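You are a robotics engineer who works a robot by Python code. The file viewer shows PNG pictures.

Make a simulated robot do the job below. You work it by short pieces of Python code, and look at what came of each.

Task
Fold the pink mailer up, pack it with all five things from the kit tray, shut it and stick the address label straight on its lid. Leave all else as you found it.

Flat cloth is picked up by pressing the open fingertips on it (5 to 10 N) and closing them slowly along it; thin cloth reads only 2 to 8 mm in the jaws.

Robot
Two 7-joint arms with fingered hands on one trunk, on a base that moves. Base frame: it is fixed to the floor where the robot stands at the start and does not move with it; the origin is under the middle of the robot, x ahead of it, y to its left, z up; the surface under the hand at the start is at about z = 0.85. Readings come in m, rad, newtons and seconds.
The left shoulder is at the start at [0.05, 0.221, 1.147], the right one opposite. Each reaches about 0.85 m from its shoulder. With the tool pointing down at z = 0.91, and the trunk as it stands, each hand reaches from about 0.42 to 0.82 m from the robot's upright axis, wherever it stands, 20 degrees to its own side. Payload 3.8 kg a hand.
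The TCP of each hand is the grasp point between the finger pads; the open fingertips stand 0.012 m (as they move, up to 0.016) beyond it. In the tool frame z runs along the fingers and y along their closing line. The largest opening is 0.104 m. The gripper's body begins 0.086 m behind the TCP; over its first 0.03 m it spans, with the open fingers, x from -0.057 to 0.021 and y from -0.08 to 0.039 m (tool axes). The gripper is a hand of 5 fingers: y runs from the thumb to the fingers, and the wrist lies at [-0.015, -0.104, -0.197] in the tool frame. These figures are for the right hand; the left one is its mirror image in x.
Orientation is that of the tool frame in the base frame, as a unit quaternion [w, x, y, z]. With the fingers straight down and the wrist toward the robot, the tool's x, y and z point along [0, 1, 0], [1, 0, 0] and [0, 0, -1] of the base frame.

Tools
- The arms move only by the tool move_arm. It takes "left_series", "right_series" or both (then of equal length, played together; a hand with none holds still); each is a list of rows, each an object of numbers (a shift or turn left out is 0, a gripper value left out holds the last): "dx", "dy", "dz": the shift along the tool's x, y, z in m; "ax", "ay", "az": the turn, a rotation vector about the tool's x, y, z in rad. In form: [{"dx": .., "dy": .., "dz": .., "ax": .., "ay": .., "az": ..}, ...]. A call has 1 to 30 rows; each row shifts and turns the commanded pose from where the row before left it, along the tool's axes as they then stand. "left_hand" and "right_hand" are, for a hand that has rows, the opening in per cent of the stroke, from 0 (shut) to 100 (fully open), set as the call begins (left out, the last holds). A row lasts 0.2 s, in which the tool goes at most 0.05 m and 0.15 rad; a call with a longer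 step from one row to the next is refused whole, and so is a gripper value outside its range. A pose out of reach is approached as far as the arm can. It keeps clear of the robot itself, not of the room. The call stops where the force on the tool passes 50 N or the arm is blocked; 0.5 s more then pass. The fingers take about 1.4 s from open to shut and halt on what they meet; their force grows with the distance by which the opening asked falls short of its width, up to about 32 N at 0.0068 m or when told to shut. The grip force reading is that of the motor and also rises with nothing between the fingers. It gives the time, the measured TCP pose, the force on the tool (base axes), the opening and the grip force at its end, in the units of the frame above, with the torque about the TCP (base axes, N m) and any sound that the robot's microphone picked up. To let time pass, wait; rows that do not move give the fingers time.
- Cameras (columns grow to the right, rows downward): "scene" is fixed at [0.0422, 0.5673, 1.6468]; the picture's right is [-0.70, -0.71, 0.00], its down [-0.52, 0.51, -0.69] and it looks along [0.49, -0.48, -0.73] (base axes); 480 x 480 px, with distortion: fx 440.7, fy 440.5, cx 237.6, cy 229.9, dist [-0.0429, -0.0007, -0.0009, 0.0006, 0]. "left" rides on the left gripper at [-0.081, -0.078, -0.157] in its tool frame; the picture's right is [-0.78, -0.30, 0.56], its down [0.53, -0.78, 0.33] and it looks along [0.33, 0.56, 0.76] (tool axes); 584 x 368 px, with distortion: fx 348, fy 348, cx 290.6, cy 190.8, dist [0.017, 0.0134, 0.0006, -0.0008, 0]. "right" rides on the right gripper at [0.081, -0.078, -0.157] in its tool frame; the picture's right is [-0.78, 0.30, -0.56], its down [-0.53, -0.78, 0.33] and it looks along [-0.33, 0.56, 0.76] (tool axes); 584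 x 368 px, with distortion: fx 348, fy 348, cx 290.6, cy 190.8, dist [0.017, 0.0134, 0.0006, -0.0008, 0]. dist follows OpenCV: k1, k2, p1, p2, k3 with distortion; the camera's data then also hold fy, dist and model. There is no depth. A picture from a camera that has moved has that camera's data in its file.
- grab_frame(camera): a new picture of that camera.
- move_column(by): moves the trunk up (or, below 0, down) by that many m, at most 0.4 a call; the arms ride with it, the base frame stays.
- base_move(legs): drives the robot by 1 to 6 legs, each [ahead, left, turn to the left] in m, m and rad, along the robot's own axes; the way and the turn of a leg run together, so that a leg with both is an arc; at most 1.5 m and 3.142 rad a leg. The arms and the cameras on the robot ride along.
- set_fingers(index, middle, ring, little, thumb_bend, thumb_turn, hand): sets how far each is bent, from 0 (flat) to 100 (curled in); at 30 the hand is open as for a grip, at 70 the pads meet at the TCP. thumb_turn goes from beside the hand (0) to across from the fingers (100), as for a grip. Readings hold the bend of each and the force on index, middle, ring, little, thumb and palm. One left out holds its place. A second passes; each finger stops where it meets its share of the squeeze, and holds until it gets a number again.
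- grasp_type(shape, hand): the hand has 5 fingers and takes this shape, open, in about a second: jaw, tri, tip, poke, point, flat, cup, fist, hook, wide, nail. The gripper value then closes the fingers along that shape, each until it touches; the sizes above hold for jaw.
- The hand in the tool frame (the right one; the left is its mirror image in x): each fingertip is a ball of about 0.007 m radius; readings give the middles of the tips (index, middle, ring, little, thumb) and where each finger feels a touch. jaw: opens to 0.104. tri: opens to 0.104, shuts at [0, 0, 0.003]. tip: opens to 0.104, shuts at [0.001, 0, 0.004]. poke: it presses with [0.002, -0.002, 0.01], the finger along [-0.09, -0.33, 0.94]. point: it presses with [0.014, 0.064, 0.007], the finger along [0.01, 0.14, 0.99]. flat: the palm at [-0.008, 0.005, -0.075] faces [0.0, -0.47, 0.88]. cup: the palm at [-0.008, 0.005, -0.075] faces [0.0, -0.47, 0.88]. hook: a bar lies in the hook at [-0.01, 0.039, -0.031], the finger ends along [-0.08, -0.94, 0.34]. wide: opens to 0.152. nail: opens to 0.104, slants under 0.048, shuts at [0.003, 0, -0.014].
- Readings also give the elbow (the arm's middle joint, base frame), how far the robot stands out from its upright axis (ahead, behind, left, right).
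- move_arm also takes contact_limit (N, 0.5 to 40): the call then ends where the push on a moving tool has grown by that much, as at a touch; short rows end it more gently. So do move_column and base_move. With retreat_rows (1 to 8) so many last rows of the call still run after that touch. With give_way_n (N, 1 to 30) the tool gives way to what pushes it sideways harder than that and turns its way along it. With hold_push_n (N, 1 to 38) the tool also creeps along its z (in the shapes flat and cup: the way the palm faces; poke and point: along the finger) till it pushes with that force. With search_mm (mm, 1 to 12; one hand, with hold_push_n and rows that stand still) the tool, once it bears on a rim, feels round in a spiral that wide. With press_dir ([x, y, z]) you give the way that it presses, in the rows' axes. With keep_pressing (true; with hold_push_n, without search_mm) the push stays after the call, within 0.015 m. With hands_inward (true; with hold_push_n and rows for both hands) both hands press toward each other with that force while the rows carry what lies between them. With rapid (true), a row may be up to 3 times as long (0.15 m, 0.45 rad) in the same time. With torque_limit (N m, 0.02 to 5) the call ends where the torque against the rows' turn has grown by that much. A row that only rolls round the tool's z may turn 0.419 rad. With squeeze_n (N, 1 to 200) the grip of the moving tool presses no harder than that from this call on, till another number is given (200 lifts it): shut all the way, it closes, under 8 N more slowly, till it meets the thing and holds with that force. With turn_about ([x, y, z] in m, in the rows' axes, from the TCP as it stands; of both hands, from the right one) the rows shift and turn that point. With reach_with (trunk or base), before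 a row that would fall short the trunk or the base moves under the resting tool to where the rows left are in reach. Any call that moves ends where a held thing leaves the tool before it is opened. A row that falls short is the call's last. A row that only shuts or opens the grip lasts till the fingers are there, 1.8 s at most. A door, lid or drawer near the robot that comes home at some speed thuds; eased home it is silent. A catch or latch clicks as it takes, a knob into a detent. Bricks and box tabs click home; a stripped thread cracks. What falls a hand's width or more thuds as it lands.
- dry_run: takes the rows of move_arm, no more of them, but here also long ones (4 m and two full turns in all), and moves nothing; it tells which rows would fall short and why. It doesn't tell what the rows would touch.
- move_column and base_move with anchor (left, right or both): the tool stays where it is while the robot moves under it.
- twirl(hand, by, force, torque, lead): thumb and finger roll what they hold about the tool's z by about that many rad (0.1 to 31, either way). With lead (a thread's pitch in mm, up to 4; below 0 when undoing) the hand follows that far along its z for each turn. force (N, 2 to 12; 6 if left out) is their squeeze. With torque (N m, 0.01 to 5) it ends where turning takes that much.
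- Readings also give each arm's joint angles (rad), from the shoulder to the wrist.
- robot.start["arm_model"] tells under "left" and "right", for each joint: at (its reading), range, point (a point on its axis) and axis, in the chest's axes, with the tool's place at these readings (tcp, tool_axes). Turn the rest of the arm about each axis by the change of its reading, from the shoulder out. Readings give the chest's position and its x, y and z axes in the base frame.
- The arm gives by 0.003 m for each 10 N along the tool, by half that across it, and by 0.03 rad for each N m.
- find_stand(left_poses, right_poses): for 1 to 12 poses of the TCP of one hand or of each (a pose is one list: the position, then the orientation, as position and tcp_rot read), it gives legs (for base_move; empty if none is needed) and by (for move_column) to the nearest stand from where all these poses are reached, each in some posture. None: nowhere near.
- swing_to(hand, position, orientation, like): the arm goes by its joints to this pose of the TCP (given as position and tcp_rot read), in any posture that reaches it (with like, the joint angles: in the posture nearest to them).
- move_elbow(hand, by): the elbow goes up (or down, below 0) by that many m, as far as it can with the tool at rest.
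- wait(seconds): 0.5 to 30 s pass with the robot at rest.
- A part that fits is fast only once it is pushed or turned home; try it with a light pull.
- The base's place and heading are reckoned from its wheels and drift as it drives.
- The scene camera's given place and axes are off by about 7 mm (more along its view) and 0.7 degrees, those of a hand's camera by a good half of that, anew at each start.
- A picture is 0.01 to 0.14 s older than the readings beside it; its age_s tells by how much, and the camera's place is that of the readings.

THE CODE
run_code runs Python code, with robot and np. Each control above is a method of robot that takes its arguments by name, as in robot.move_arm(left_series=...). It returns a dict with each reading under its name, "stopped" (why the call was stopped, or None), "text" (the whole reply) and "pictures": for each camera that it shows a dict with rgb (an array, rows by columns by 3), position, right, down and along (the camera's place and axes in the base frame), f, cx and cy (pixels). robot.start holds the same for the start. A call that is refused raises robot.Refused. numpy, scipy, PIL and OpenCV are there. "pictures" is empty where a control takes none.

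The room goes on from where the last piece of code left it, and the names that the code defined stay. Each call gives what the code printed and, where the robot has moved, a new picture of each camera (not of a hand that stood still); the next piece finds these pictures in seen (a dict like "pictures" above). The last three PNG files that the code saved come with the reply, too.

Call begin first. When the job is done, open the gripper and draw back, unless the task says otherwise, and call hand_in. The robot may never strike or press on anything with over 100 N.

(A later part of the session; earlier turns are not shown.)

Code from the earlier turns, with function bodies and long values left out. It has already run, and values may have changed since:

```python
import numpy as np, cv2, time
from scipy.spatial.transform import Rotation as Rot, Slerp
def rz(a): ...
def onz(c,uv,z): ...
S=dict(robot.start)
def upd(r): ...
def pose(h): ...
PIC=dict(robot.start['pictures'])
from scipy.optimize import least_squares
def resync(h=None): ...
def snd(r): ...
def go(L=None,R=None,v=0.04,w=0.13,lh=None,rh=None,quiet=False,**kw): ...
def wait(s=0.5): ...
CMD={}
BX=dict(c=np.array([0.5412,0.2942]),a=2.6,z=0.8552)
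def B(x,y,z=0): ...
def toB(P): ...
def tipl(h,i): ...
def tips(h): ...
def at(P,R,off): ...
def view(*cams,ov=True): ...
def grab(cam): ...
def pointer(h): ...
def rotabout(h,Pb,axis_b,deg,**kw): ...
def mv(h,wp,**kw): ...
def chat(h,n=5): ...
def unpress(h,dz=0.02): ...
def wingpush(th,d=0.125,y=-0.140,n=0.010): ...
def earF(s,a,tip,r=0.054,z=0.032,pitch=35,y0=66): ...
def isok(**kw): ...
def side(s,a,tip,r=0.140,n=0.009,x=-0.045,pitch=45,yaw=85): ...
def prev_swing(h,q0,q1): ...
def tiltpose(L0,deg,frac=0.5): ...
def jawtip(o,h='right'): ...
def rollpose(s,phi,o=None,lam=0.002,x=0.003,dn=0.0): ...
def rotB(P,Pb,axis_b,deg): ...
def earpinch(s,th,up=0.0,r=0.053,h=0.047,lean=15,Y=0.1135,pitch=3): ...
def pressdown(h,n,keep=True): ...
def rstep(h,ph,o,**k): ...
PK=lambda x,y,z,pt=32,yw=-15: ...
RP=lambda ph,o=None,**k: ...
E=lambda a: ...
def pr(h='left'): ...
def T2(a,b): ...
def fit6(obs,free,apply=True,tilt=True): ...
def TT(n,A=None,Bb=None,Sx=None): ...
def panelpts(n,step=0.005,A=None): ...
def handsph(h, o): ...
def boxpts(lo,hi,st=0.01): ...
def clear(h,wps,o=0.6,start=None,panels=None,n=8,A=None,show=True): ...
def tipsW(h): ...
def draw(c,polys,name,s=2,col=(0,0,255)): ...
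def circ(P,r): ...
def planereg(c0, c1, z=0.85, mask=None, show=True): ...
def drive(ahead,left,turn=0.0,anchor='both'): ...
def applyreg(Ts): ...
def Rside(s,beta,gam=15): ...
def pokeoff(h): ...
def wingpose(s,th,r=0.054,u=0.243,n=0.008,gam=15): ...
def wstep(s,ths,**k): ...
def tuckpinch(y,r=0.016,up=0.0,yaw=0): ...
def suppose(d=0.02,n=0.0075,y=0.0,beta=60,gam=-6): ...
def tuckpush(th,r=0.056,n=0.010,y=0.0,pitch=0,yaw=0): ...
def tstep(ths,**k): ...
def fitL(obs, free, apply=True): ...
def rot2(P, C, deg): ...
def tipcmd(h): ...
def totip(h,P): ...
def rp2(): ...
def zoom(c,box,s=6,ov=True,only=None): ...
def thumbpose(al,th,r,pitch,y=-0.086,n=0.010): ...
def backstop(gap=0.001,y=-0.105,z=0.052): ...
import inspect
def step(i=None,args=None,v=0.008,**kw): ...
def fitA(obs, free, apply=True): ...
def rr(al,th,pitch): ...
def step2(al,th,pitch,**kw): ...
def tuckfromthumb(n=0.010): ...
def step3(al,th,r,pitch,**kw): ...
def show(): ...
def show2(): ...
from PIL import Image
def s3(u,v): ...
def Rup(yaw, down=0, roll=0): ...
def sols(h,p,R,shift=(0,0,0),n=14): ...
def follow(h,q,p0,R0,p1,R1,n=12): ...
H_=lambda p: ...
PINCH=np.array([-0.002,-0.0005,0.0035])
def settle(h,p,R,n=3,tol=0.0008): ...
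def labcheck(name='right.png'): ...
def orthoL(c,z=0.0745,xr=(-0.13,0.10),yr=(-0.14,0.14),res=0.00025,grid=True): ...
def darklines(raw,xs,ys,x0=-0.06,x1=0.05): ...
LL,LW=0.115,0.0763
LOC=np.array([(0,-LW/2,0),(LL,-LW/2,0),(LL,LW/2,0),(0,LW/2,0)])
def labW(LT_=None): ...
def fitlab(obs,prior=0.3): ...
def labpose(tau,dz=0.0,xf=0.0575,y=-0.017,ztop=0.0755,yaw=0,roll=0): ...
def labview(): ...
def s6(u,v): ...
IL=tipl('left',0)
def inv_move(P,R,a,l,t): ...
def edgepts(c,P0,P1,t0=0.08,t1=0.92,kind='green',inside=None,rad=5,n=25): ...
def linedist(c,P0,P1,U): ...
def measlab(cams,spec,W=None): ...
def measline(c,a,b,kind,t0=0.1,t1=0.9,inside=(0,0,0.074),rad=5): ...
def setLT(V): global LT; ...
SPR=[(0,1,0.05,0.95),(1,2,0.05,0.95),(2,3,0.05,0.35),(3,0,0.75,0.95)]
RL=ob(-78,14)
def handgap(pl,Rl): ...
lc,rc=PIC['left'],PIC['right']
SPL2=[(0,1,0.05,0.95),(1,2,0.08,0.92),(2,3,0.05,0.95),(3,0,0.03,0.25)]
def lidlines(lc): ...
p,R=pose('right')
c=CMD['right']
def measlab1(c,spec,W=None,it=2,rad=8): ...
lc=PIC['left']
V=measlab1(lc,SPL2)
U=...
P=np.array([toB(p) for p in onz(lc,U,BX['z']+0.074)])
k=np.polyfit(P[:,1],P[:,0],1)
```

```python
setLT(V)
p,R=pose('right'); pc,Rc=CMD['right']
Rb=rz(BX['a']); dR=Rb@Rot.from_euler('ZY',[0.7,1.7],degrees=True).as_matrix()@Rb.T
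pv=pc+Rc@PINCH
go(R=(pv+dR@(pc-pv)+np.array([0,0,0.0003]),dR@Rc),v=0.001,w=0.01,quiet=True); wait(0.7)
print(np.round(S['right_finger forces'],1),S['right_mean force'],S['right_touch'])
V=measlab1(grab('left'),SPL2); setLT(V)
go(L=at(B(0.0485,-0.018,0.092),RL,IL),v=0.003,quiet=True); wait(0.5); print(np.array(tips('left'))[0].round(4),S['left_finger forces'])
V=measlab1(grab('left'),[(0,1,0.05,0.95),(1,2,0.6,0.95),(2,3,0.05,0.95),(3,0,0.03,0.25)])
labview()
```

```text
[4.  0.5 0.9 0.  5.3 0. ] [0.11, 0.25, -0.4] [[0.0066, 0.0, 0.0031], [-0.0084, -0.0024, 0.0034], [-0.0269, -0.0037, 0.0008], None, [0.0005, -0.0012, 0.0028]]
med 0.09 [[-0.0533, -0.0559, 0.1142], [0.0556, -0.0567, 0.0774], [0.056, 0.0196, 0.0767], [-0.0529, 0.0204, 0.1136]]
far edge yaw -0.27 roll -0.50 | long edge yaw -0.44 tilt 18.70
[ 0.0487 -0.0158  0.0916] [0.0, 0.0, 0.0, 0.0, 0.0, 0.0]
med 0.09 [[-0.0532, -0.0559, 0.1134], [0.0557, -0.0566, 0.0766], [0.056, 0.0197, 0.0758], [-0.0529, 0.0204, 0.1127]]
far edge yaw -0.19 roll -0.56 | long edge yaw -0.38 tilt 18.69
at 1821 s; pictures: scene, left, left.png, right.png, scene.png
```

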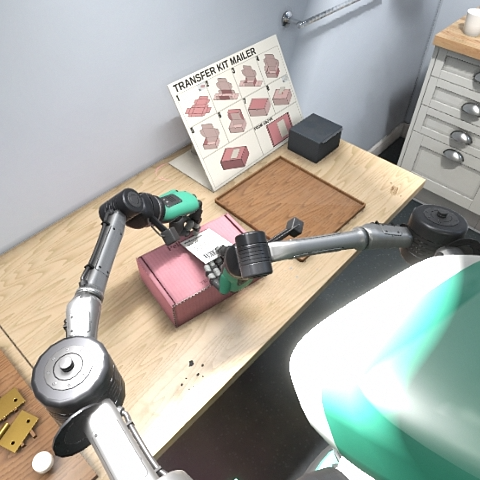

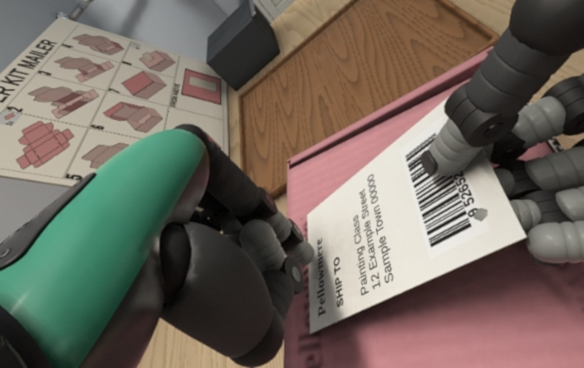

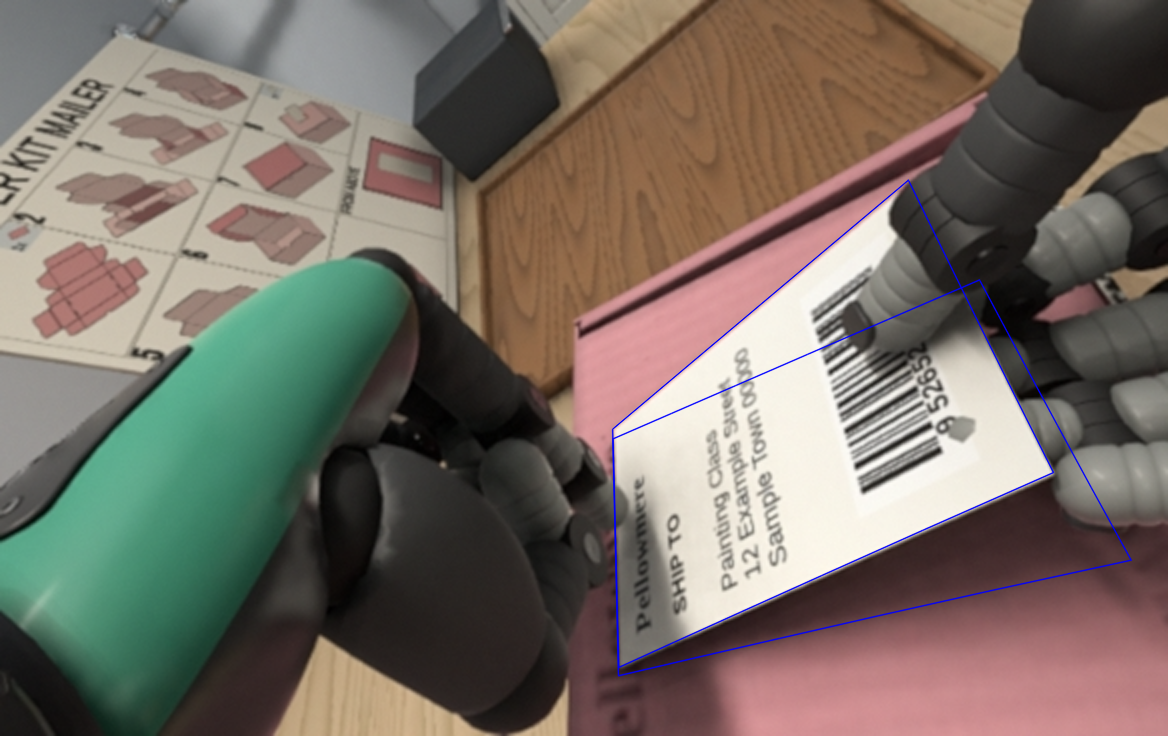

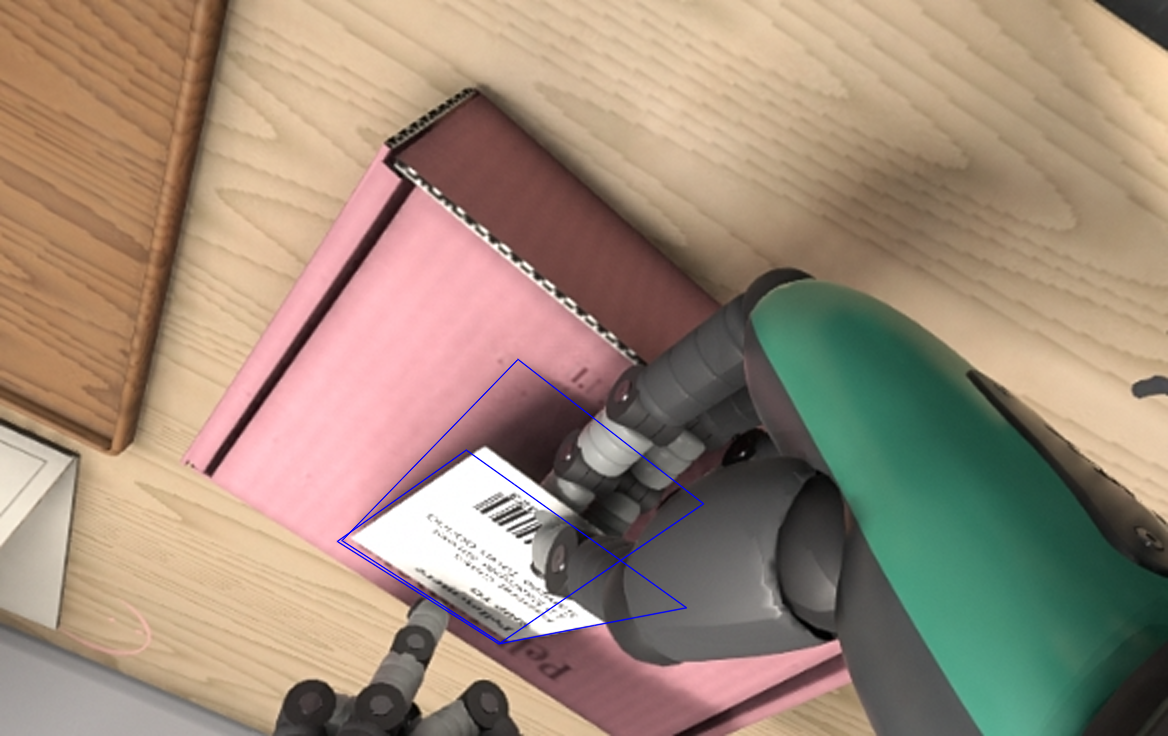

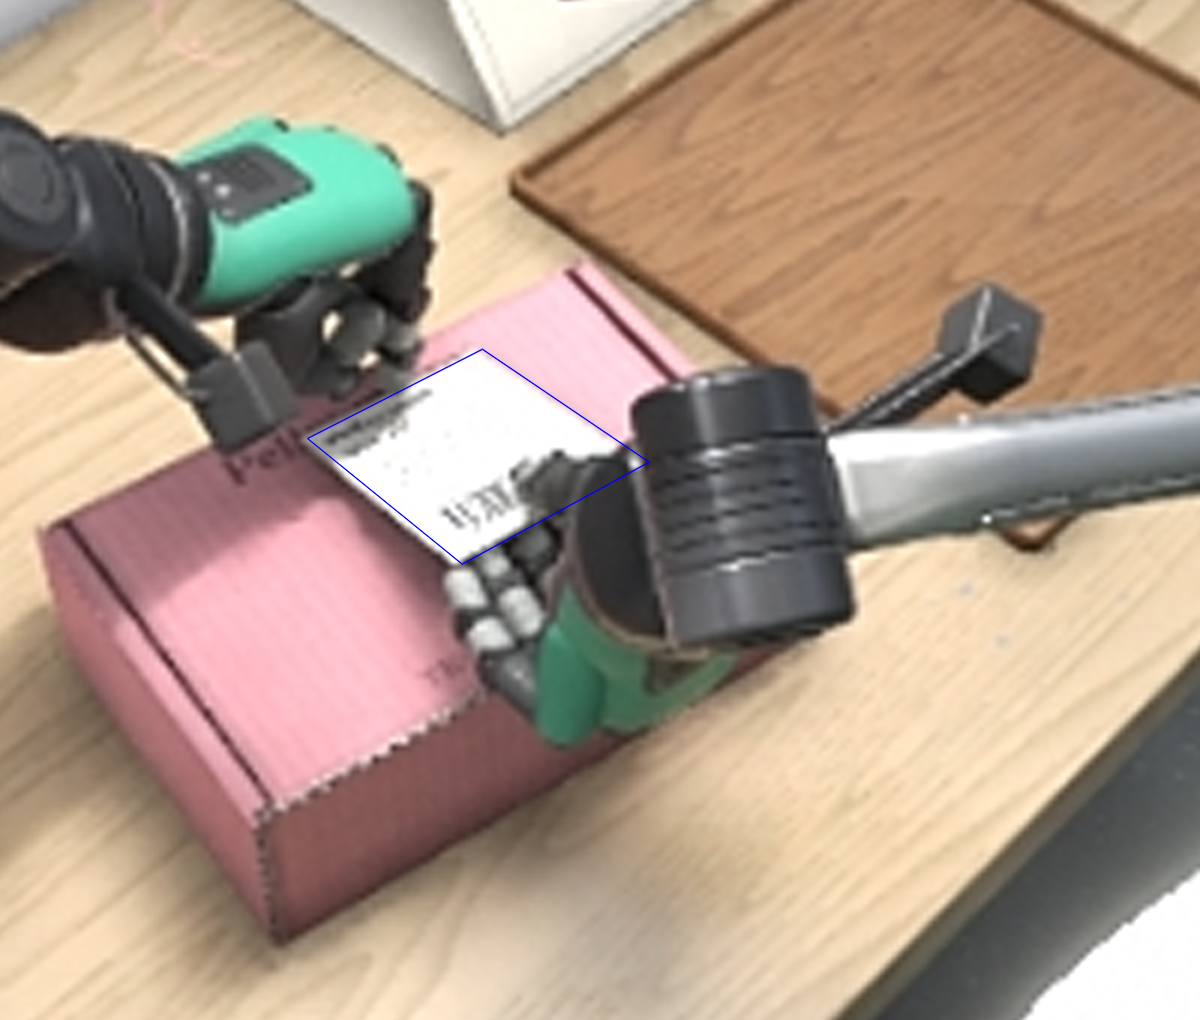

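```python
go(L=at(B(0.047,-0.0195,0.089),RL,IL),v=0.002,quiet=True)
go(L=at(B(0.047,-0.0195,0.083),RL,IL),v=0.001,contact_limit=1.2,quiet=True); wait(0.5)
print(np.array(tips('left'))[0].round(4),S['left_finger forces'],S['left_touch'])
pressdown('left',3.0,True); wait(0.6)
print(np.array(tips('left'))[0].round(4),S['left_finger forces'],S['left_mean force'])
pl,Rl=pose('left'); print('touch',toB(pl+Rl@np.array(S['left_touch'][0])).round(4))
print(np.round(S['right_finger forces'],1),S['right_mean force'],S['right_bend'])
SPL3=[(0,1,0.05,0.8),(1,2,0.65,0.95),(2,3,0.05,0.95),(3,0,0.03,0.25)]
V=measlab1(grab('left'),SPL3)
labview()
```

```text
STOPPED: stopped in row 6 (left hand): the force on the tool changed by as much
[ 0.0484 -0.0202  0.0844] [0.0, 0.0, 0.1, 0.0, 0.0, 0.1] [[-0.0029, 0.0, 0.0091], None, None, None, None]
L p [0.5896 0.1572 0.9393] z [ 0.01 -0.25 -0.97] y [ 0.04 -0.97  0.25] F [0.3, -1.0, 1.4] gap 0.0 ff [2.4, 0.0, 0.0, 0.0, 0.0, 0.1]
[ 0.0472 -0.02    0.0829] [2.7, 0.1, 0.1, 0.0, 0.1, 0.0] [0.75, -0.25, 3.2]
touch [ 0.0453 -0.0255  0.0759]
[4.3 0.3 0.9 0.  5.2 0. ] [0.15, -0.22, -0.31] [71.0, 71.0, 71.0, 72.0, 70.0, 100.0]
med 0.07 [[-0.053, -0.0559, 0.1136], [0.0553, -0.0563, 0.0747], [0.0554, 0.02, 0.0743], [-0.0528, 0.0204, 0.1132]]
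far edge yaw -0.10 roll -0.31 | long edge yaw -0.21 tilt 19.78
at 1827 s; pictures: scene, left, left.png, right.png, scene.png
```

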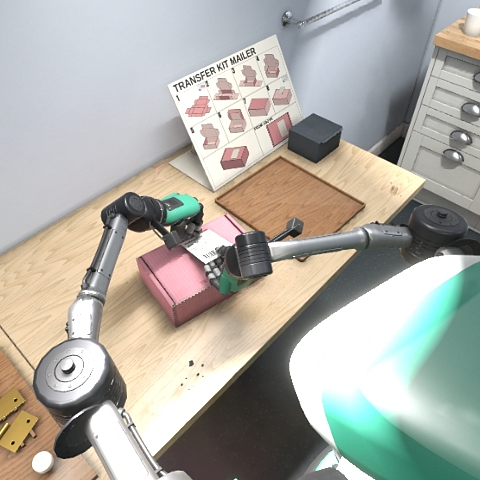

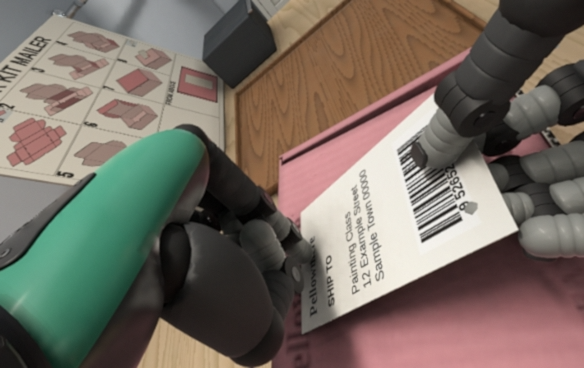

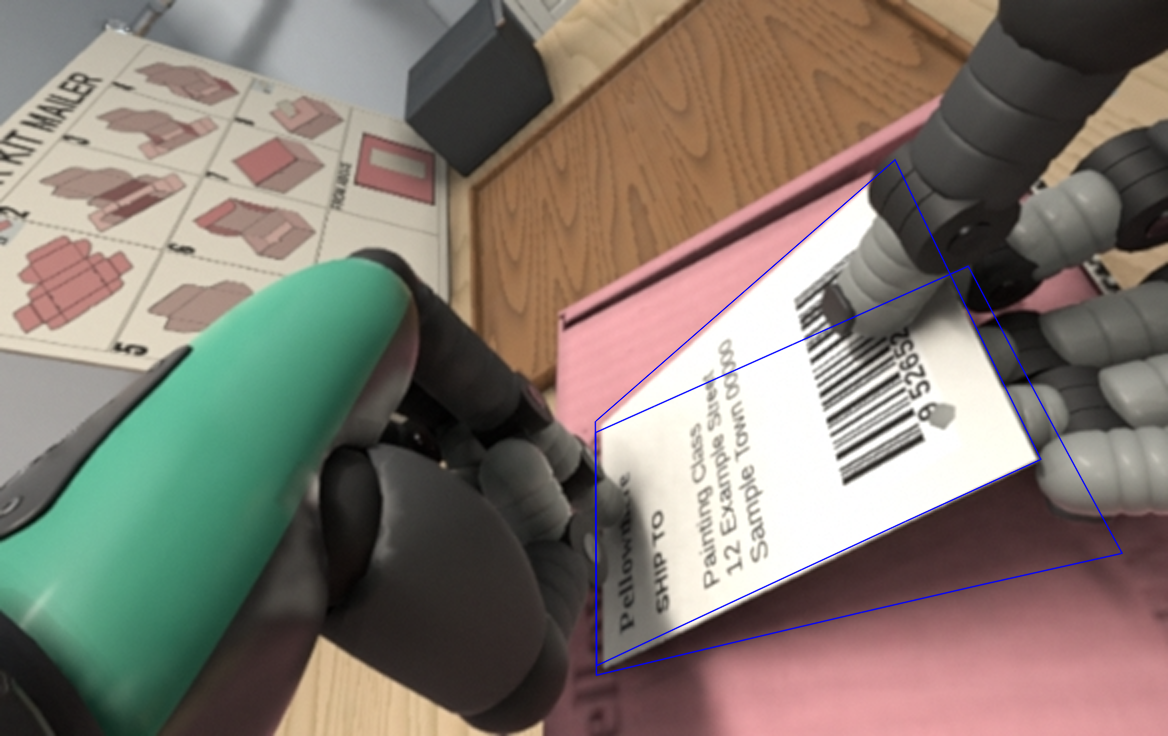

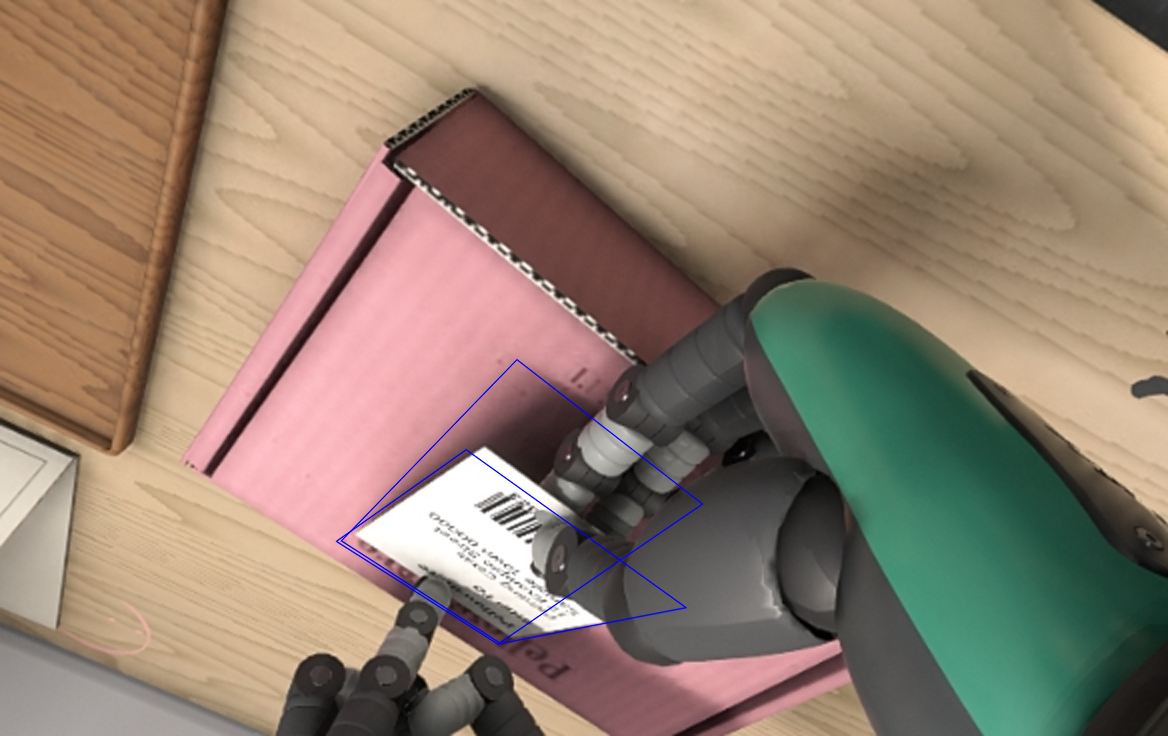

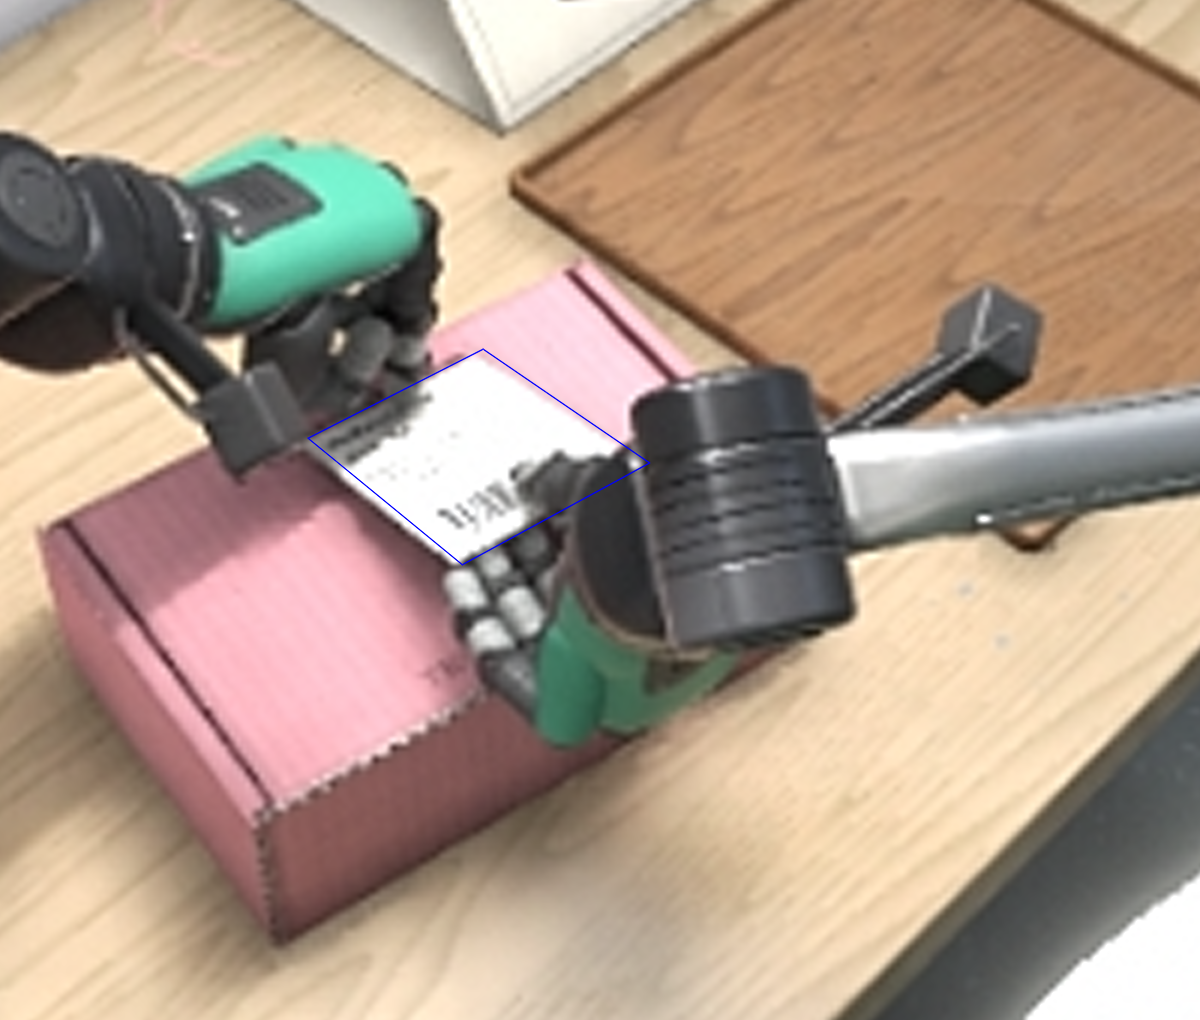

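```python
setLT(V); VP=V.copy()
r=upd(robot.set_fingers(thumb_bend=58,hand='right')); snd(r); wait(0.6)
print(r['text'][:200])
print(np.round(S['right_finger forces'],1),S['right_mean force'],S['right_bend'],S['left_finger forces'],S['left_mean force'])
print(np.array(tips('right')).round(4))
V=measlab1(grab('left'),SPL3,W=VP)
view('left','right',ov=False)
```

```text
time: 1827.8
left_position: [0.5897, 0.1571, 0.9393]
left_tcp_rot: [0.124, 0.992, 0.022, 0.002]
left_wrist_force: [1.8, -1.2, 3.1]
left_mean force: [1.36, -0.3, 3.14]
left_still pressing with: 3
left_
[0.3 0.  0.  0.  0.  0. ] [-0.28, -0.16, 0.09] [70.0, 71.0, 71.0, 72.0, 58.0, 100.0] [3.4, 0.0, 0.0, 0.1, 0.1, 0.1] [0.68, -0.13, 3.11]
[[-0.0423 -0.0262  0.1041]
 [-0.0417 -0.0083  0.1028]
 [-0.0442  0.0083  0.1031]
 [-0.0563  0.023   0.1062]
 [-0.0331 -0.0156  0.1316]]
med 0.1 [[-0.0536, -0.0547, 0.1177], [0.0533, -0.0558, 0.0755], [0.0541, 0.0205, 0.0755], [-0.0529, 0.0216, 0.1176]]
far edge yaw -0.59 roll -0.02 | long edge yaw -0.60 tilt 21.52
at 1829 s; pictures: scene, right, left.png, right.png
```

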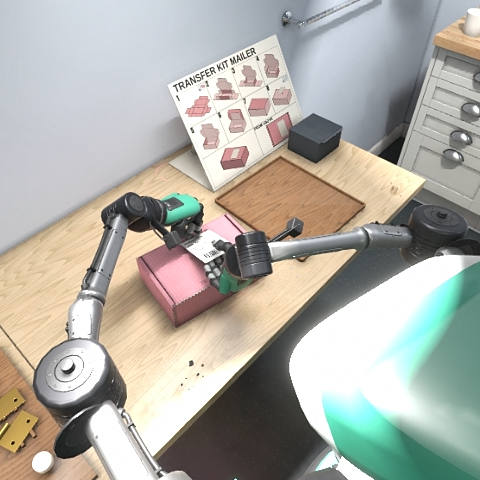

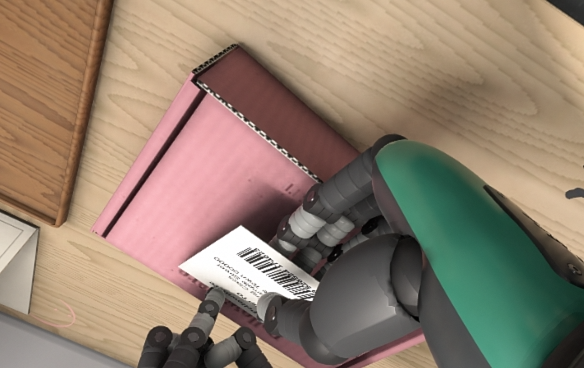

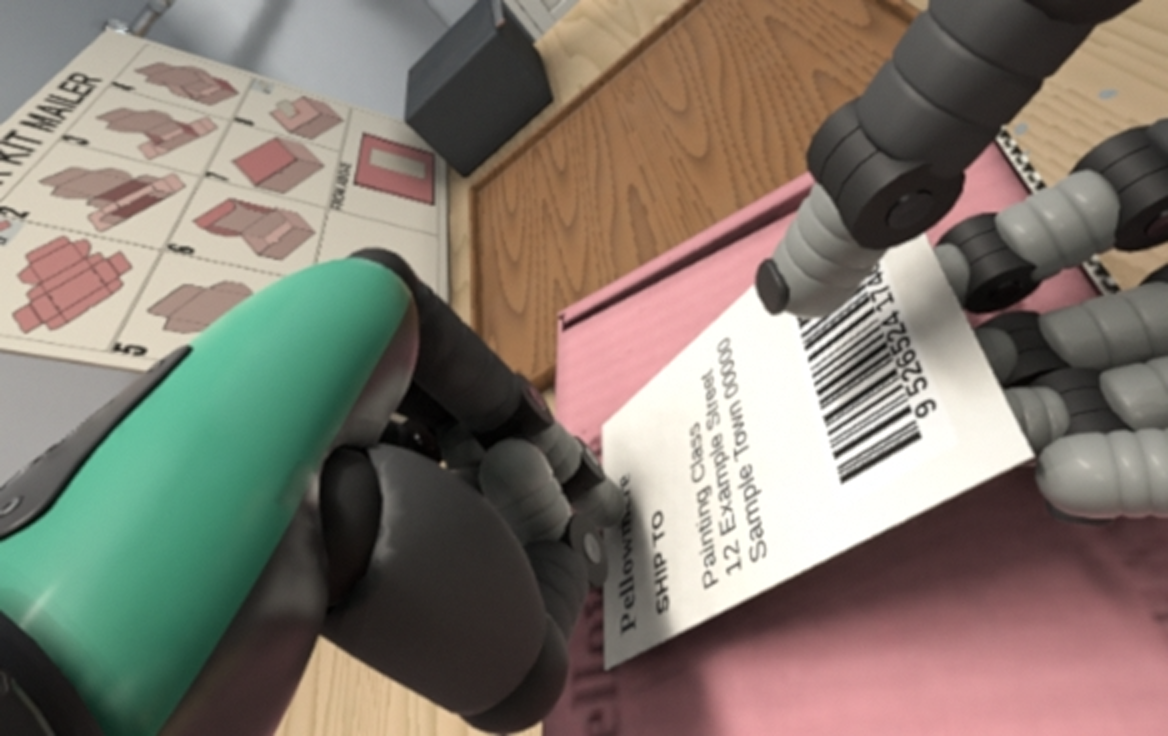

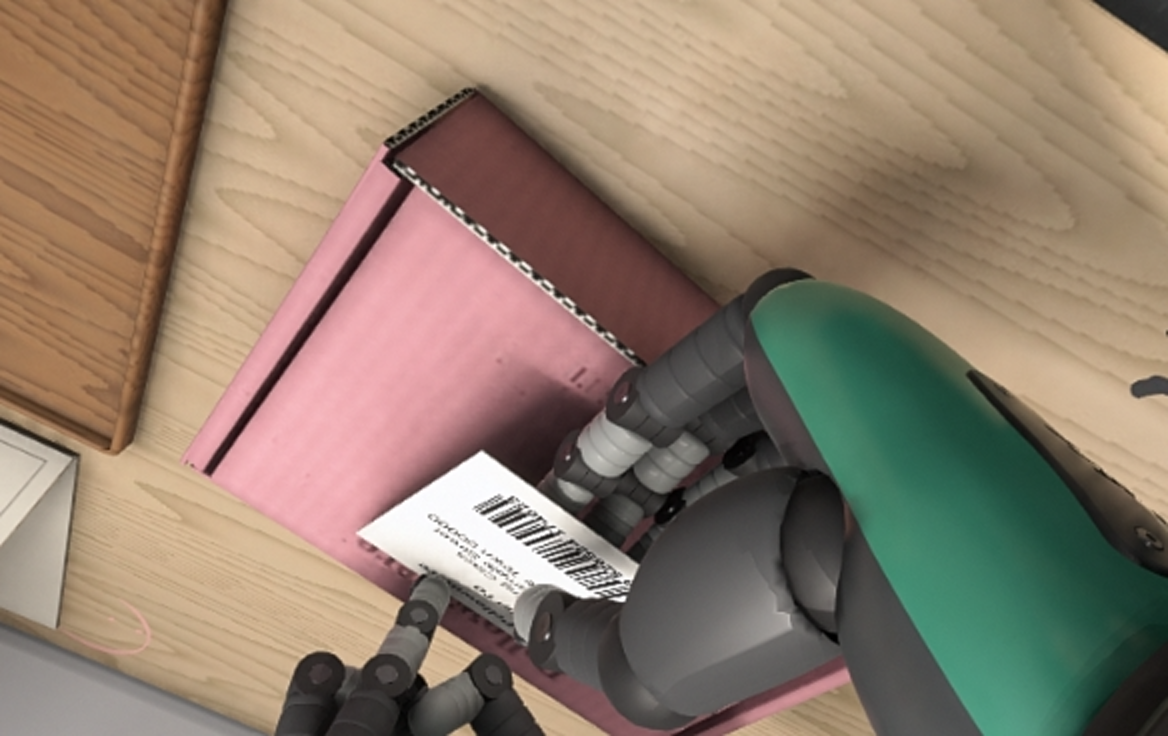

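```python
resync('right') if 'h' in inspect.signature(resync).parameters else None
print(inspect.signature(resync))
IR=tipl('right',0); print(IR, tipl('right',1), tipl('right',2))
chain=[[(tuple(IR),0.007),((0.0098,0.0143,-0.0106),0.008),((0.0106,0.0264,-0.0317),0.010),((0.012,0.028,-0.072),0.012)],
       [(tuple(tipl('right',1)),0.007),((-0.011,0.017,-0.008),0.008),((-0.012,0.031,-0.028),0.010),((-0.008,0.028,-0.072),0.012)],
       [(tuple(tipl('right',2)),0.007),((-0.028,0.014,-0.012),0.008),((-0.03,0.026,-0.032),0.010),((-0.028,0.028,-0.074),0.012)]]
def fclear(p,R):
    best=9
    for ch in chain:
        for (a,ra),(b,rb) in zip(ch[:-1],ch[1:]):
            for t in np.linspace(0,1,9):
                q=toB(p+R@(np.array(a)*(1-t)+np.array(b)*t)); r=ra*(1-t)+rb*t
                dx=max(-0.080-q[0],0); best=min(best,np.hypot(dx,max(q[2]-0.0735,0))-r)
    return best
p0,R0=pose('right'); print('now',fclear(p0,R0)); T0=toB(p0+R0@IR)
Rb=rz(BX['a']); PATH=[]
for x,dp in ((-0.045,5),(-0.048,10),(-0.051,14),(-0.054,17),(-0.058,18),(-0.063,18)):
    R=Rb@Rot.from_euler('Y',dp,degrees=True).as_matrix()@Rb.T@R0; z=0.105
    while fclear(*at(B(x,T0[1],z-0.0005),R,IR))>0.003: z-=0.0005
    PATH.append(at(B(x,T0[1],z),R,IR)); print(x,dp,round(z,4))
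print(isok(R=PATH))
def handgap2(pr,Rr):
    A,ra,na=handsph('left',0); Bq,rb,nb=handsph('right',0.2); pl,Rl=pose('left')
    D=np.linalg.norm((pl+A@Rl.T)[:,None]-(pr+Bq@Rr.T)[None],axis=2)-ra[:,None]-rb[None]; i,j=np.unravel_index(D.argmin(),D.shape); return round(float(D[i,j]),3),na[i],nb[j]
print([handgap2(*a) for a in PATH]); q,e,m=follow('right',np.array(S['right_joint angles']),p0,R0,*PATH[-1]); print(S['right_joint angles'],q.round(2))
```

```text
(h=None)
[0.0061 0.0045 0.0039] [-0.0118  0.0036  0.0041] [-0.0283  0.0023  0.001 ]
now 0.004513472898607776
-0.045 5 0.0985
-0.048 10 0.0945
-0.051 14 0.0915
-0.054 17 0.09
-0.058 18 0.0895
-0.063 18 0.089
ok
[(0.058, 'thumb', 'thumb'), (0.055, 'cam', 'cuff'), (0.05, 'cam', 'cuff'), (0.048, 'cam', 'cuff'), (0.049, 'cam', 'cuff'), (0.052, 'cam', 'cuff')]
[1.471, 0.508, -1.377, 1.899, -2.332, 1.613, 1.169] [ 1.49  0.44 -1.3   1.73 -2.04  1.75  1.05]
at 1829 s; pictures: scene
```

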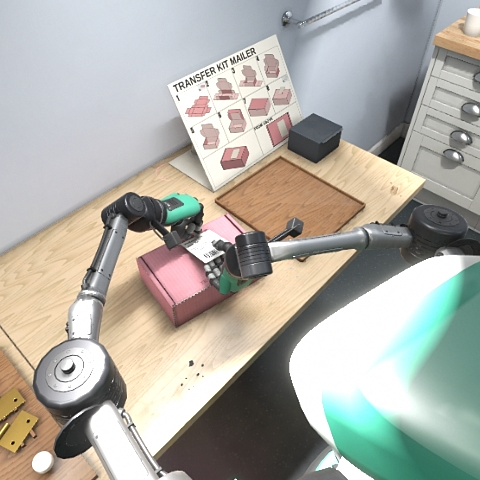

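```python
def labguess(tilt,V0):
    a=(V0[1]+V0[2])/2; ey=(V0[2]-V0[1])/LW; ey[2]=0; ey/=np.linalg.norm(ey); f=np.array([ey[1],-ey[0],0]); t=np.radians(tilt)
    ex=f*np.cos(t)-np.array([0,0,np.sin(t)]); return a+(LOC-[LL,0,0])@np.array([ex,ey,np.cross(ex,ey)])
for k in range(3):
    go(R=PATH[k],v=0.001,w=0.015,quiet=True); wait(0.6)
    T=np.array(tips('right'))[0]; tilt=np.degrees(np.arctan2(T[2]+0.008-0.0745,0.055-T[0]))
    print(k,T.round(4),np.round(S['right_finger forces'],1),S['right_mean force'],'L',S['left_finger forces'][0],S['left_mean force'],'tilt guess',round(tilt,1))
    V=measlab1(grab('left'),SPL3,W=labguess(tilt,V),rad=10,it=3)
view('left','right',ov=False); draw(PIC['left'],[V],'left.png')
```

```text
0 [-0.0448 -0.0278  0.0983] [0.1 0.  0.  0.  0.  0. ] [-0.38, -0.11, -0.15] L 2.7 [0.03, 0.71, 3.14] tilt guess 17.7
med 0.08 [[-0.0569, -0.0552, 0.1091], [0.0526, -0.056, 0.0739], [0.0531, 0.0203, 0.0737], [-0.0564, 0.0211, 0.1089]]
far edge yaw -0.38 roll -0.19 | long edge yaw -0.44 tilt 17.83
1 [-0.0479 -0.0265  0.0936] [0.2 0.  0.  0.1 0.  0. ] [-0.14, 0.09, -0.24] L 2.4 [0.15, 0.72, 2.64] tilt guess 14.8
med 0.09 [[-0.0569, -0.0557, 0.1031], [0.0543, -0.0562, 0.0736], [0.0545, 0.0201, 0.0733], [-0.0566, 0.0206, 0.1029]]
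far edge yaw -0.20 roll -0.21 | long edge yaw -0.25 tilt 14.90
2 [-0.051  -0.0254  0.0894] [0.2 0.  0.  0.1 0.  0. ] [-0.48, 0.12, -0.32] L 3.3 [0.86, -0.49, 2.98] tilt guess 12.2
med 0.08 [[-0.0582, -0.0555, 0.0989], [0.054, -0.0562, 0.0735], [0.0544, 0.0201, 0.0732], [-0.0577, 0.0208, 0.0986]]
far edge yaw -0.31 roll -0.22 | long edge yaw -0.36 tilt 12.76
at 1835 s; pictures: scene, right, right.png, left.png
```

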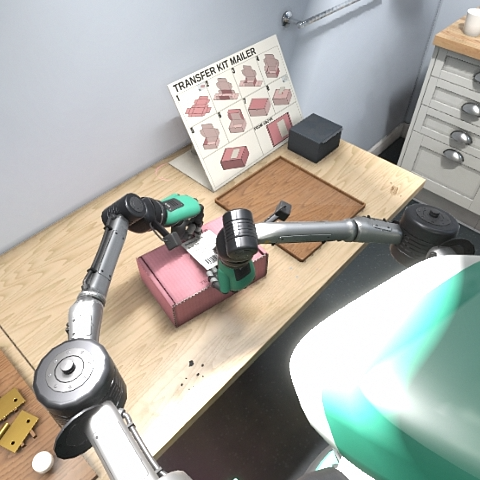

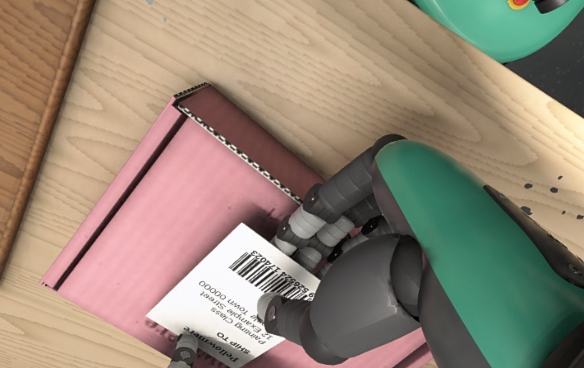

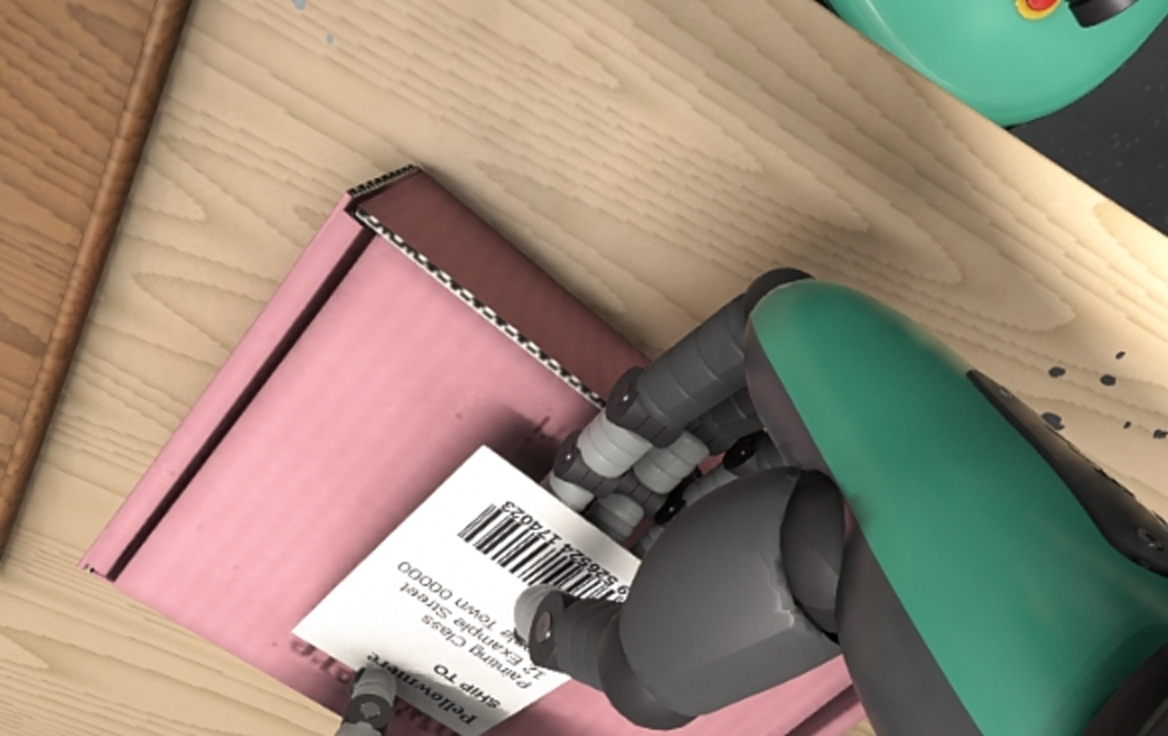

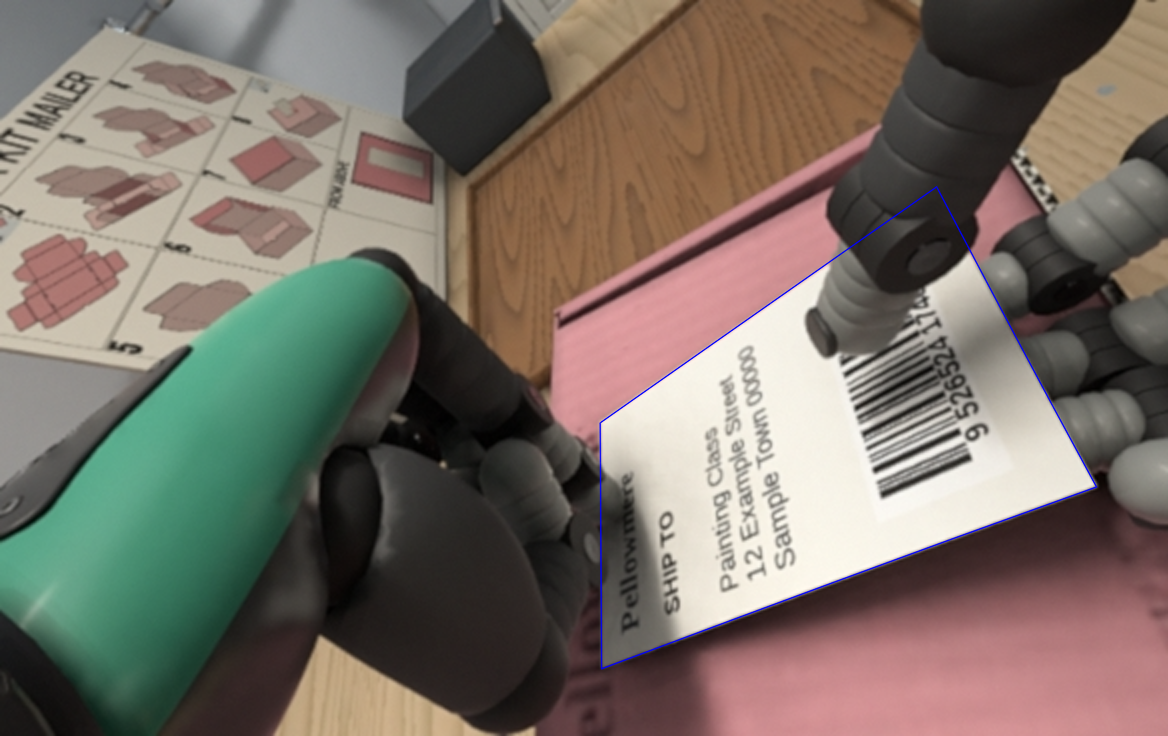

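```python
Rf=PATH[-1][1]
for x,z in ((-0.054,0.0895),(-0.058,0.089),(-0.062,0.0885),(-0.066,0.0885),(-0.071,0.0885),(-0.078,0.089)):
    go(R=at(B(x,T0[1],z),Rf,IR),v=0.001,w=0.015,quiet=True); wait(0.5)
    T=np.array(tips('right'))[0]
    print(T.round(4),np.round(S['right_finger forces'],1),S['right_mean force'],'L',S['left_finger forces'][0],np.array(tips('left'))[0].round(4))
wait(1.5); print('L',S['left_finger forces'][0],np.array(tips('left'))[0].round(4))
view('left','right',ov=False)
V=measlab1(PIC['left'],SPL3,W=labguess(-1,V),rad=10,it=3); draw(PIC['left'],[V],'left.png')
```

```text
[-0.0544 -0.026   0.0881] [0.2 0.  0.1 0.1 0.  0. ] [0.14, -0.12, 0.03] L 3.0 [ 0.0474 -0.0216  0.0799]
[-0.0578 -0.0269  0.0878] [0.1 0.1 0.  0.  0.1 0. ] [0.03, -0.52, 0.07] L 2.7 [ 0.0473 -0.0216  0.0798]
[-0.0624 -0.0268  0.0874] [0.2 0.  0.  0.  0.  0. ] [0.04, 0.16, 0.2] L 2.8 [ 0.0479 -0.0227  0.0804]
[-0.0673 -0.0259  0.0873] [0.  0.3 0.  0.  0.  0. ] [-0.18, -0.24, -0.12] L 2.8 [ 0.0478 -0.0216  0.0803]
[-0.0723 -0.0277  0.0874] [0.  0.  0.1 0.1 0.  0.1] [-0.37, -0.05, -0.21] L 2.8 [ 0.0472 -0.0204  0.0792]
[-0.0793 -0.0263  0.088 ] [0.  0.1 0.1 0.  0.1 0. ] [0.06, -0.03, 0.57] L 2.7 [ 0.0481 -0.0205  0.0805]
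L 2.7 [ 0.0481 -0.0205  0.0805]
med 0.03 [[-0.0631, -0.0553, 0.0681], [0.0518, -0.0558, 0.0728], [0.0521, 0.0205, 0.0721], [-0.0628, 0.021, 0.0675]]
far edge yaw -0.25 roll -0.48 | long edge yaw -0.23 tilt -2.30
at 1848 s; pictures: scene, right, right.png, left.png
```

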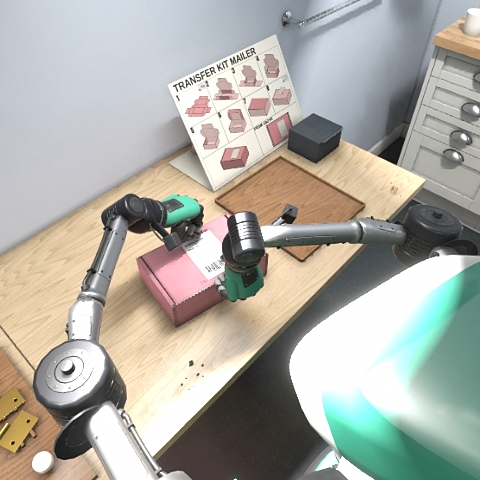

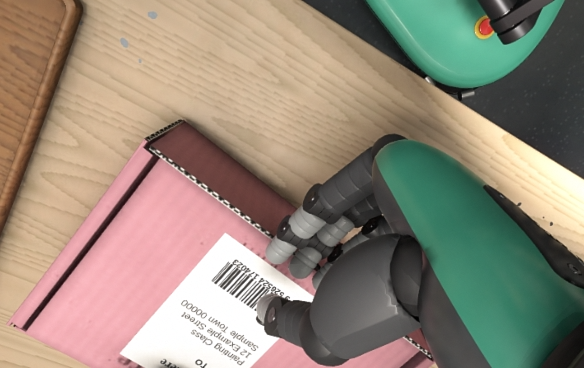

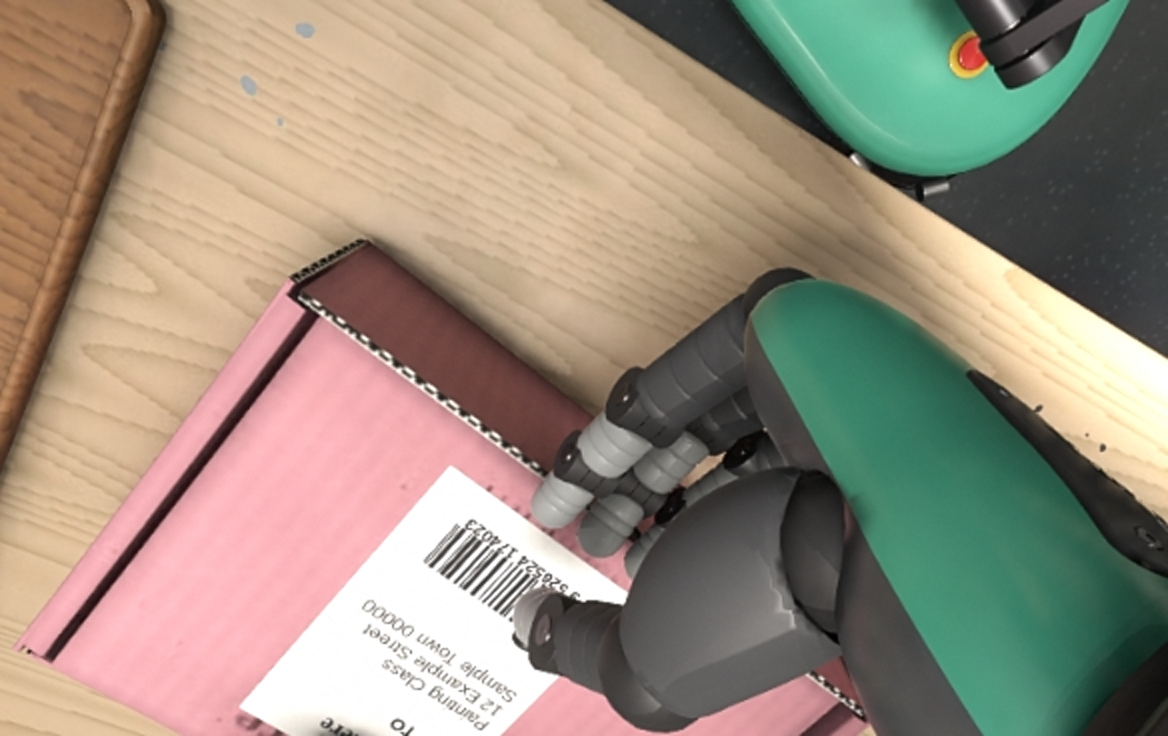

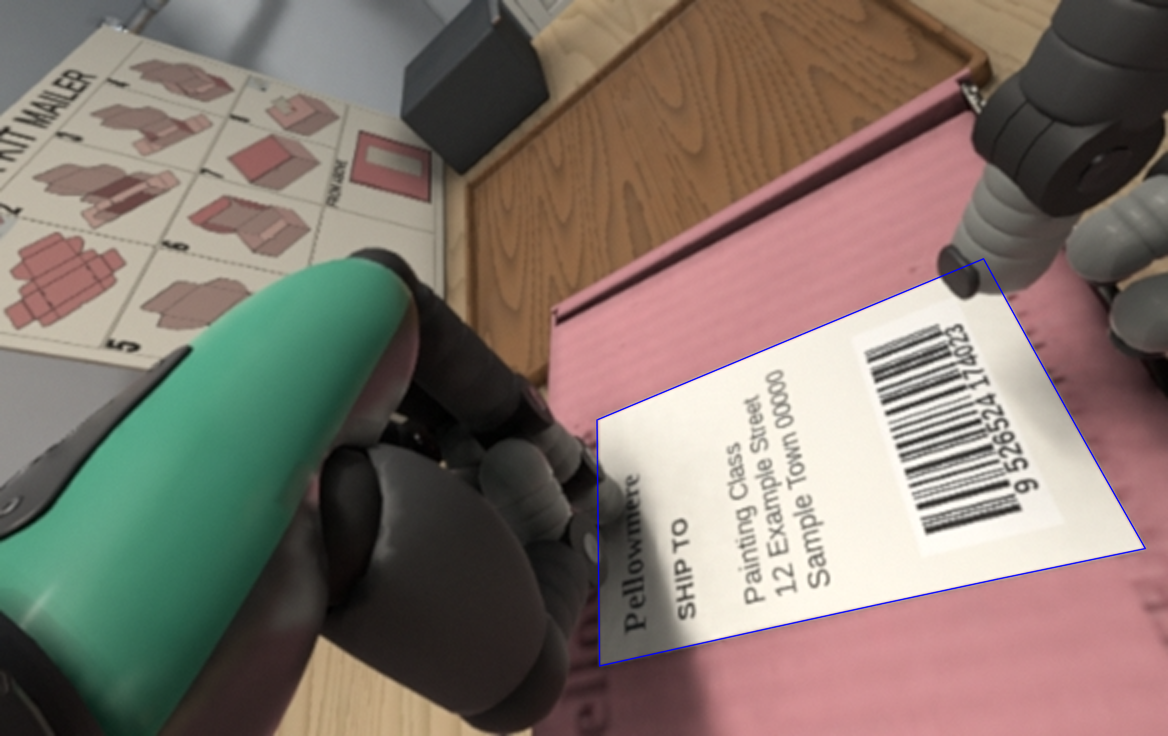

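```python
w=[at(B(-0.10,T0[1]-0.005,0.11),Rf,IR),at(B(-0.09,-0.12,0.19),Rup(-15,25),IR),(np.array([0.44,-0.10,1.06]),Rup(-20,15))]
r_=isok(R=w); print(r_); assert r_=='ok'
print([handgap2(*a) for a in w])
go(R=w,v=0.02)
pressdown('left',7.0,True); wait(1.5)
print('L',S['left_finger forces'][0],np.array(tips('left'))[0].round(4),S['left_mean force'])
view('scene','left',ov=False)
```

```text
ok
[(0.086, 'cam', 'cuff'), (0.127, 'palm', 'fing'), (0.225, 'fing', 'fing')]
 err [-0.6 -0.4 -1.3] 0.4 deg | R p [ 0.4394 -0.1004  1.0587] z [ 0.91 -0.33 -0.26] y [-0.25  0.09 -0.96] F [-1.1, -0.5, -0.1] gap 0.0157 ff [0.0, 0.0, 0.0, 0.1, 0.0, 0.1]
L p [0.5896 0.1576 0.937 ] z [ 0.01 -0.25 -0.97] y [ 0.04 -0.97  0.25] F [-0.5, 0.5, 8.1] gap 0.0 ff [7.6, 0.1, 0.1, 0.1, 0.1, 0.1]
L 7.4 [ 0.0482 -0.0208  0.0802] [-0.28, 1.38, 7.12]
at 1856 s; pictures: scene, right, scene.png, left.png
```

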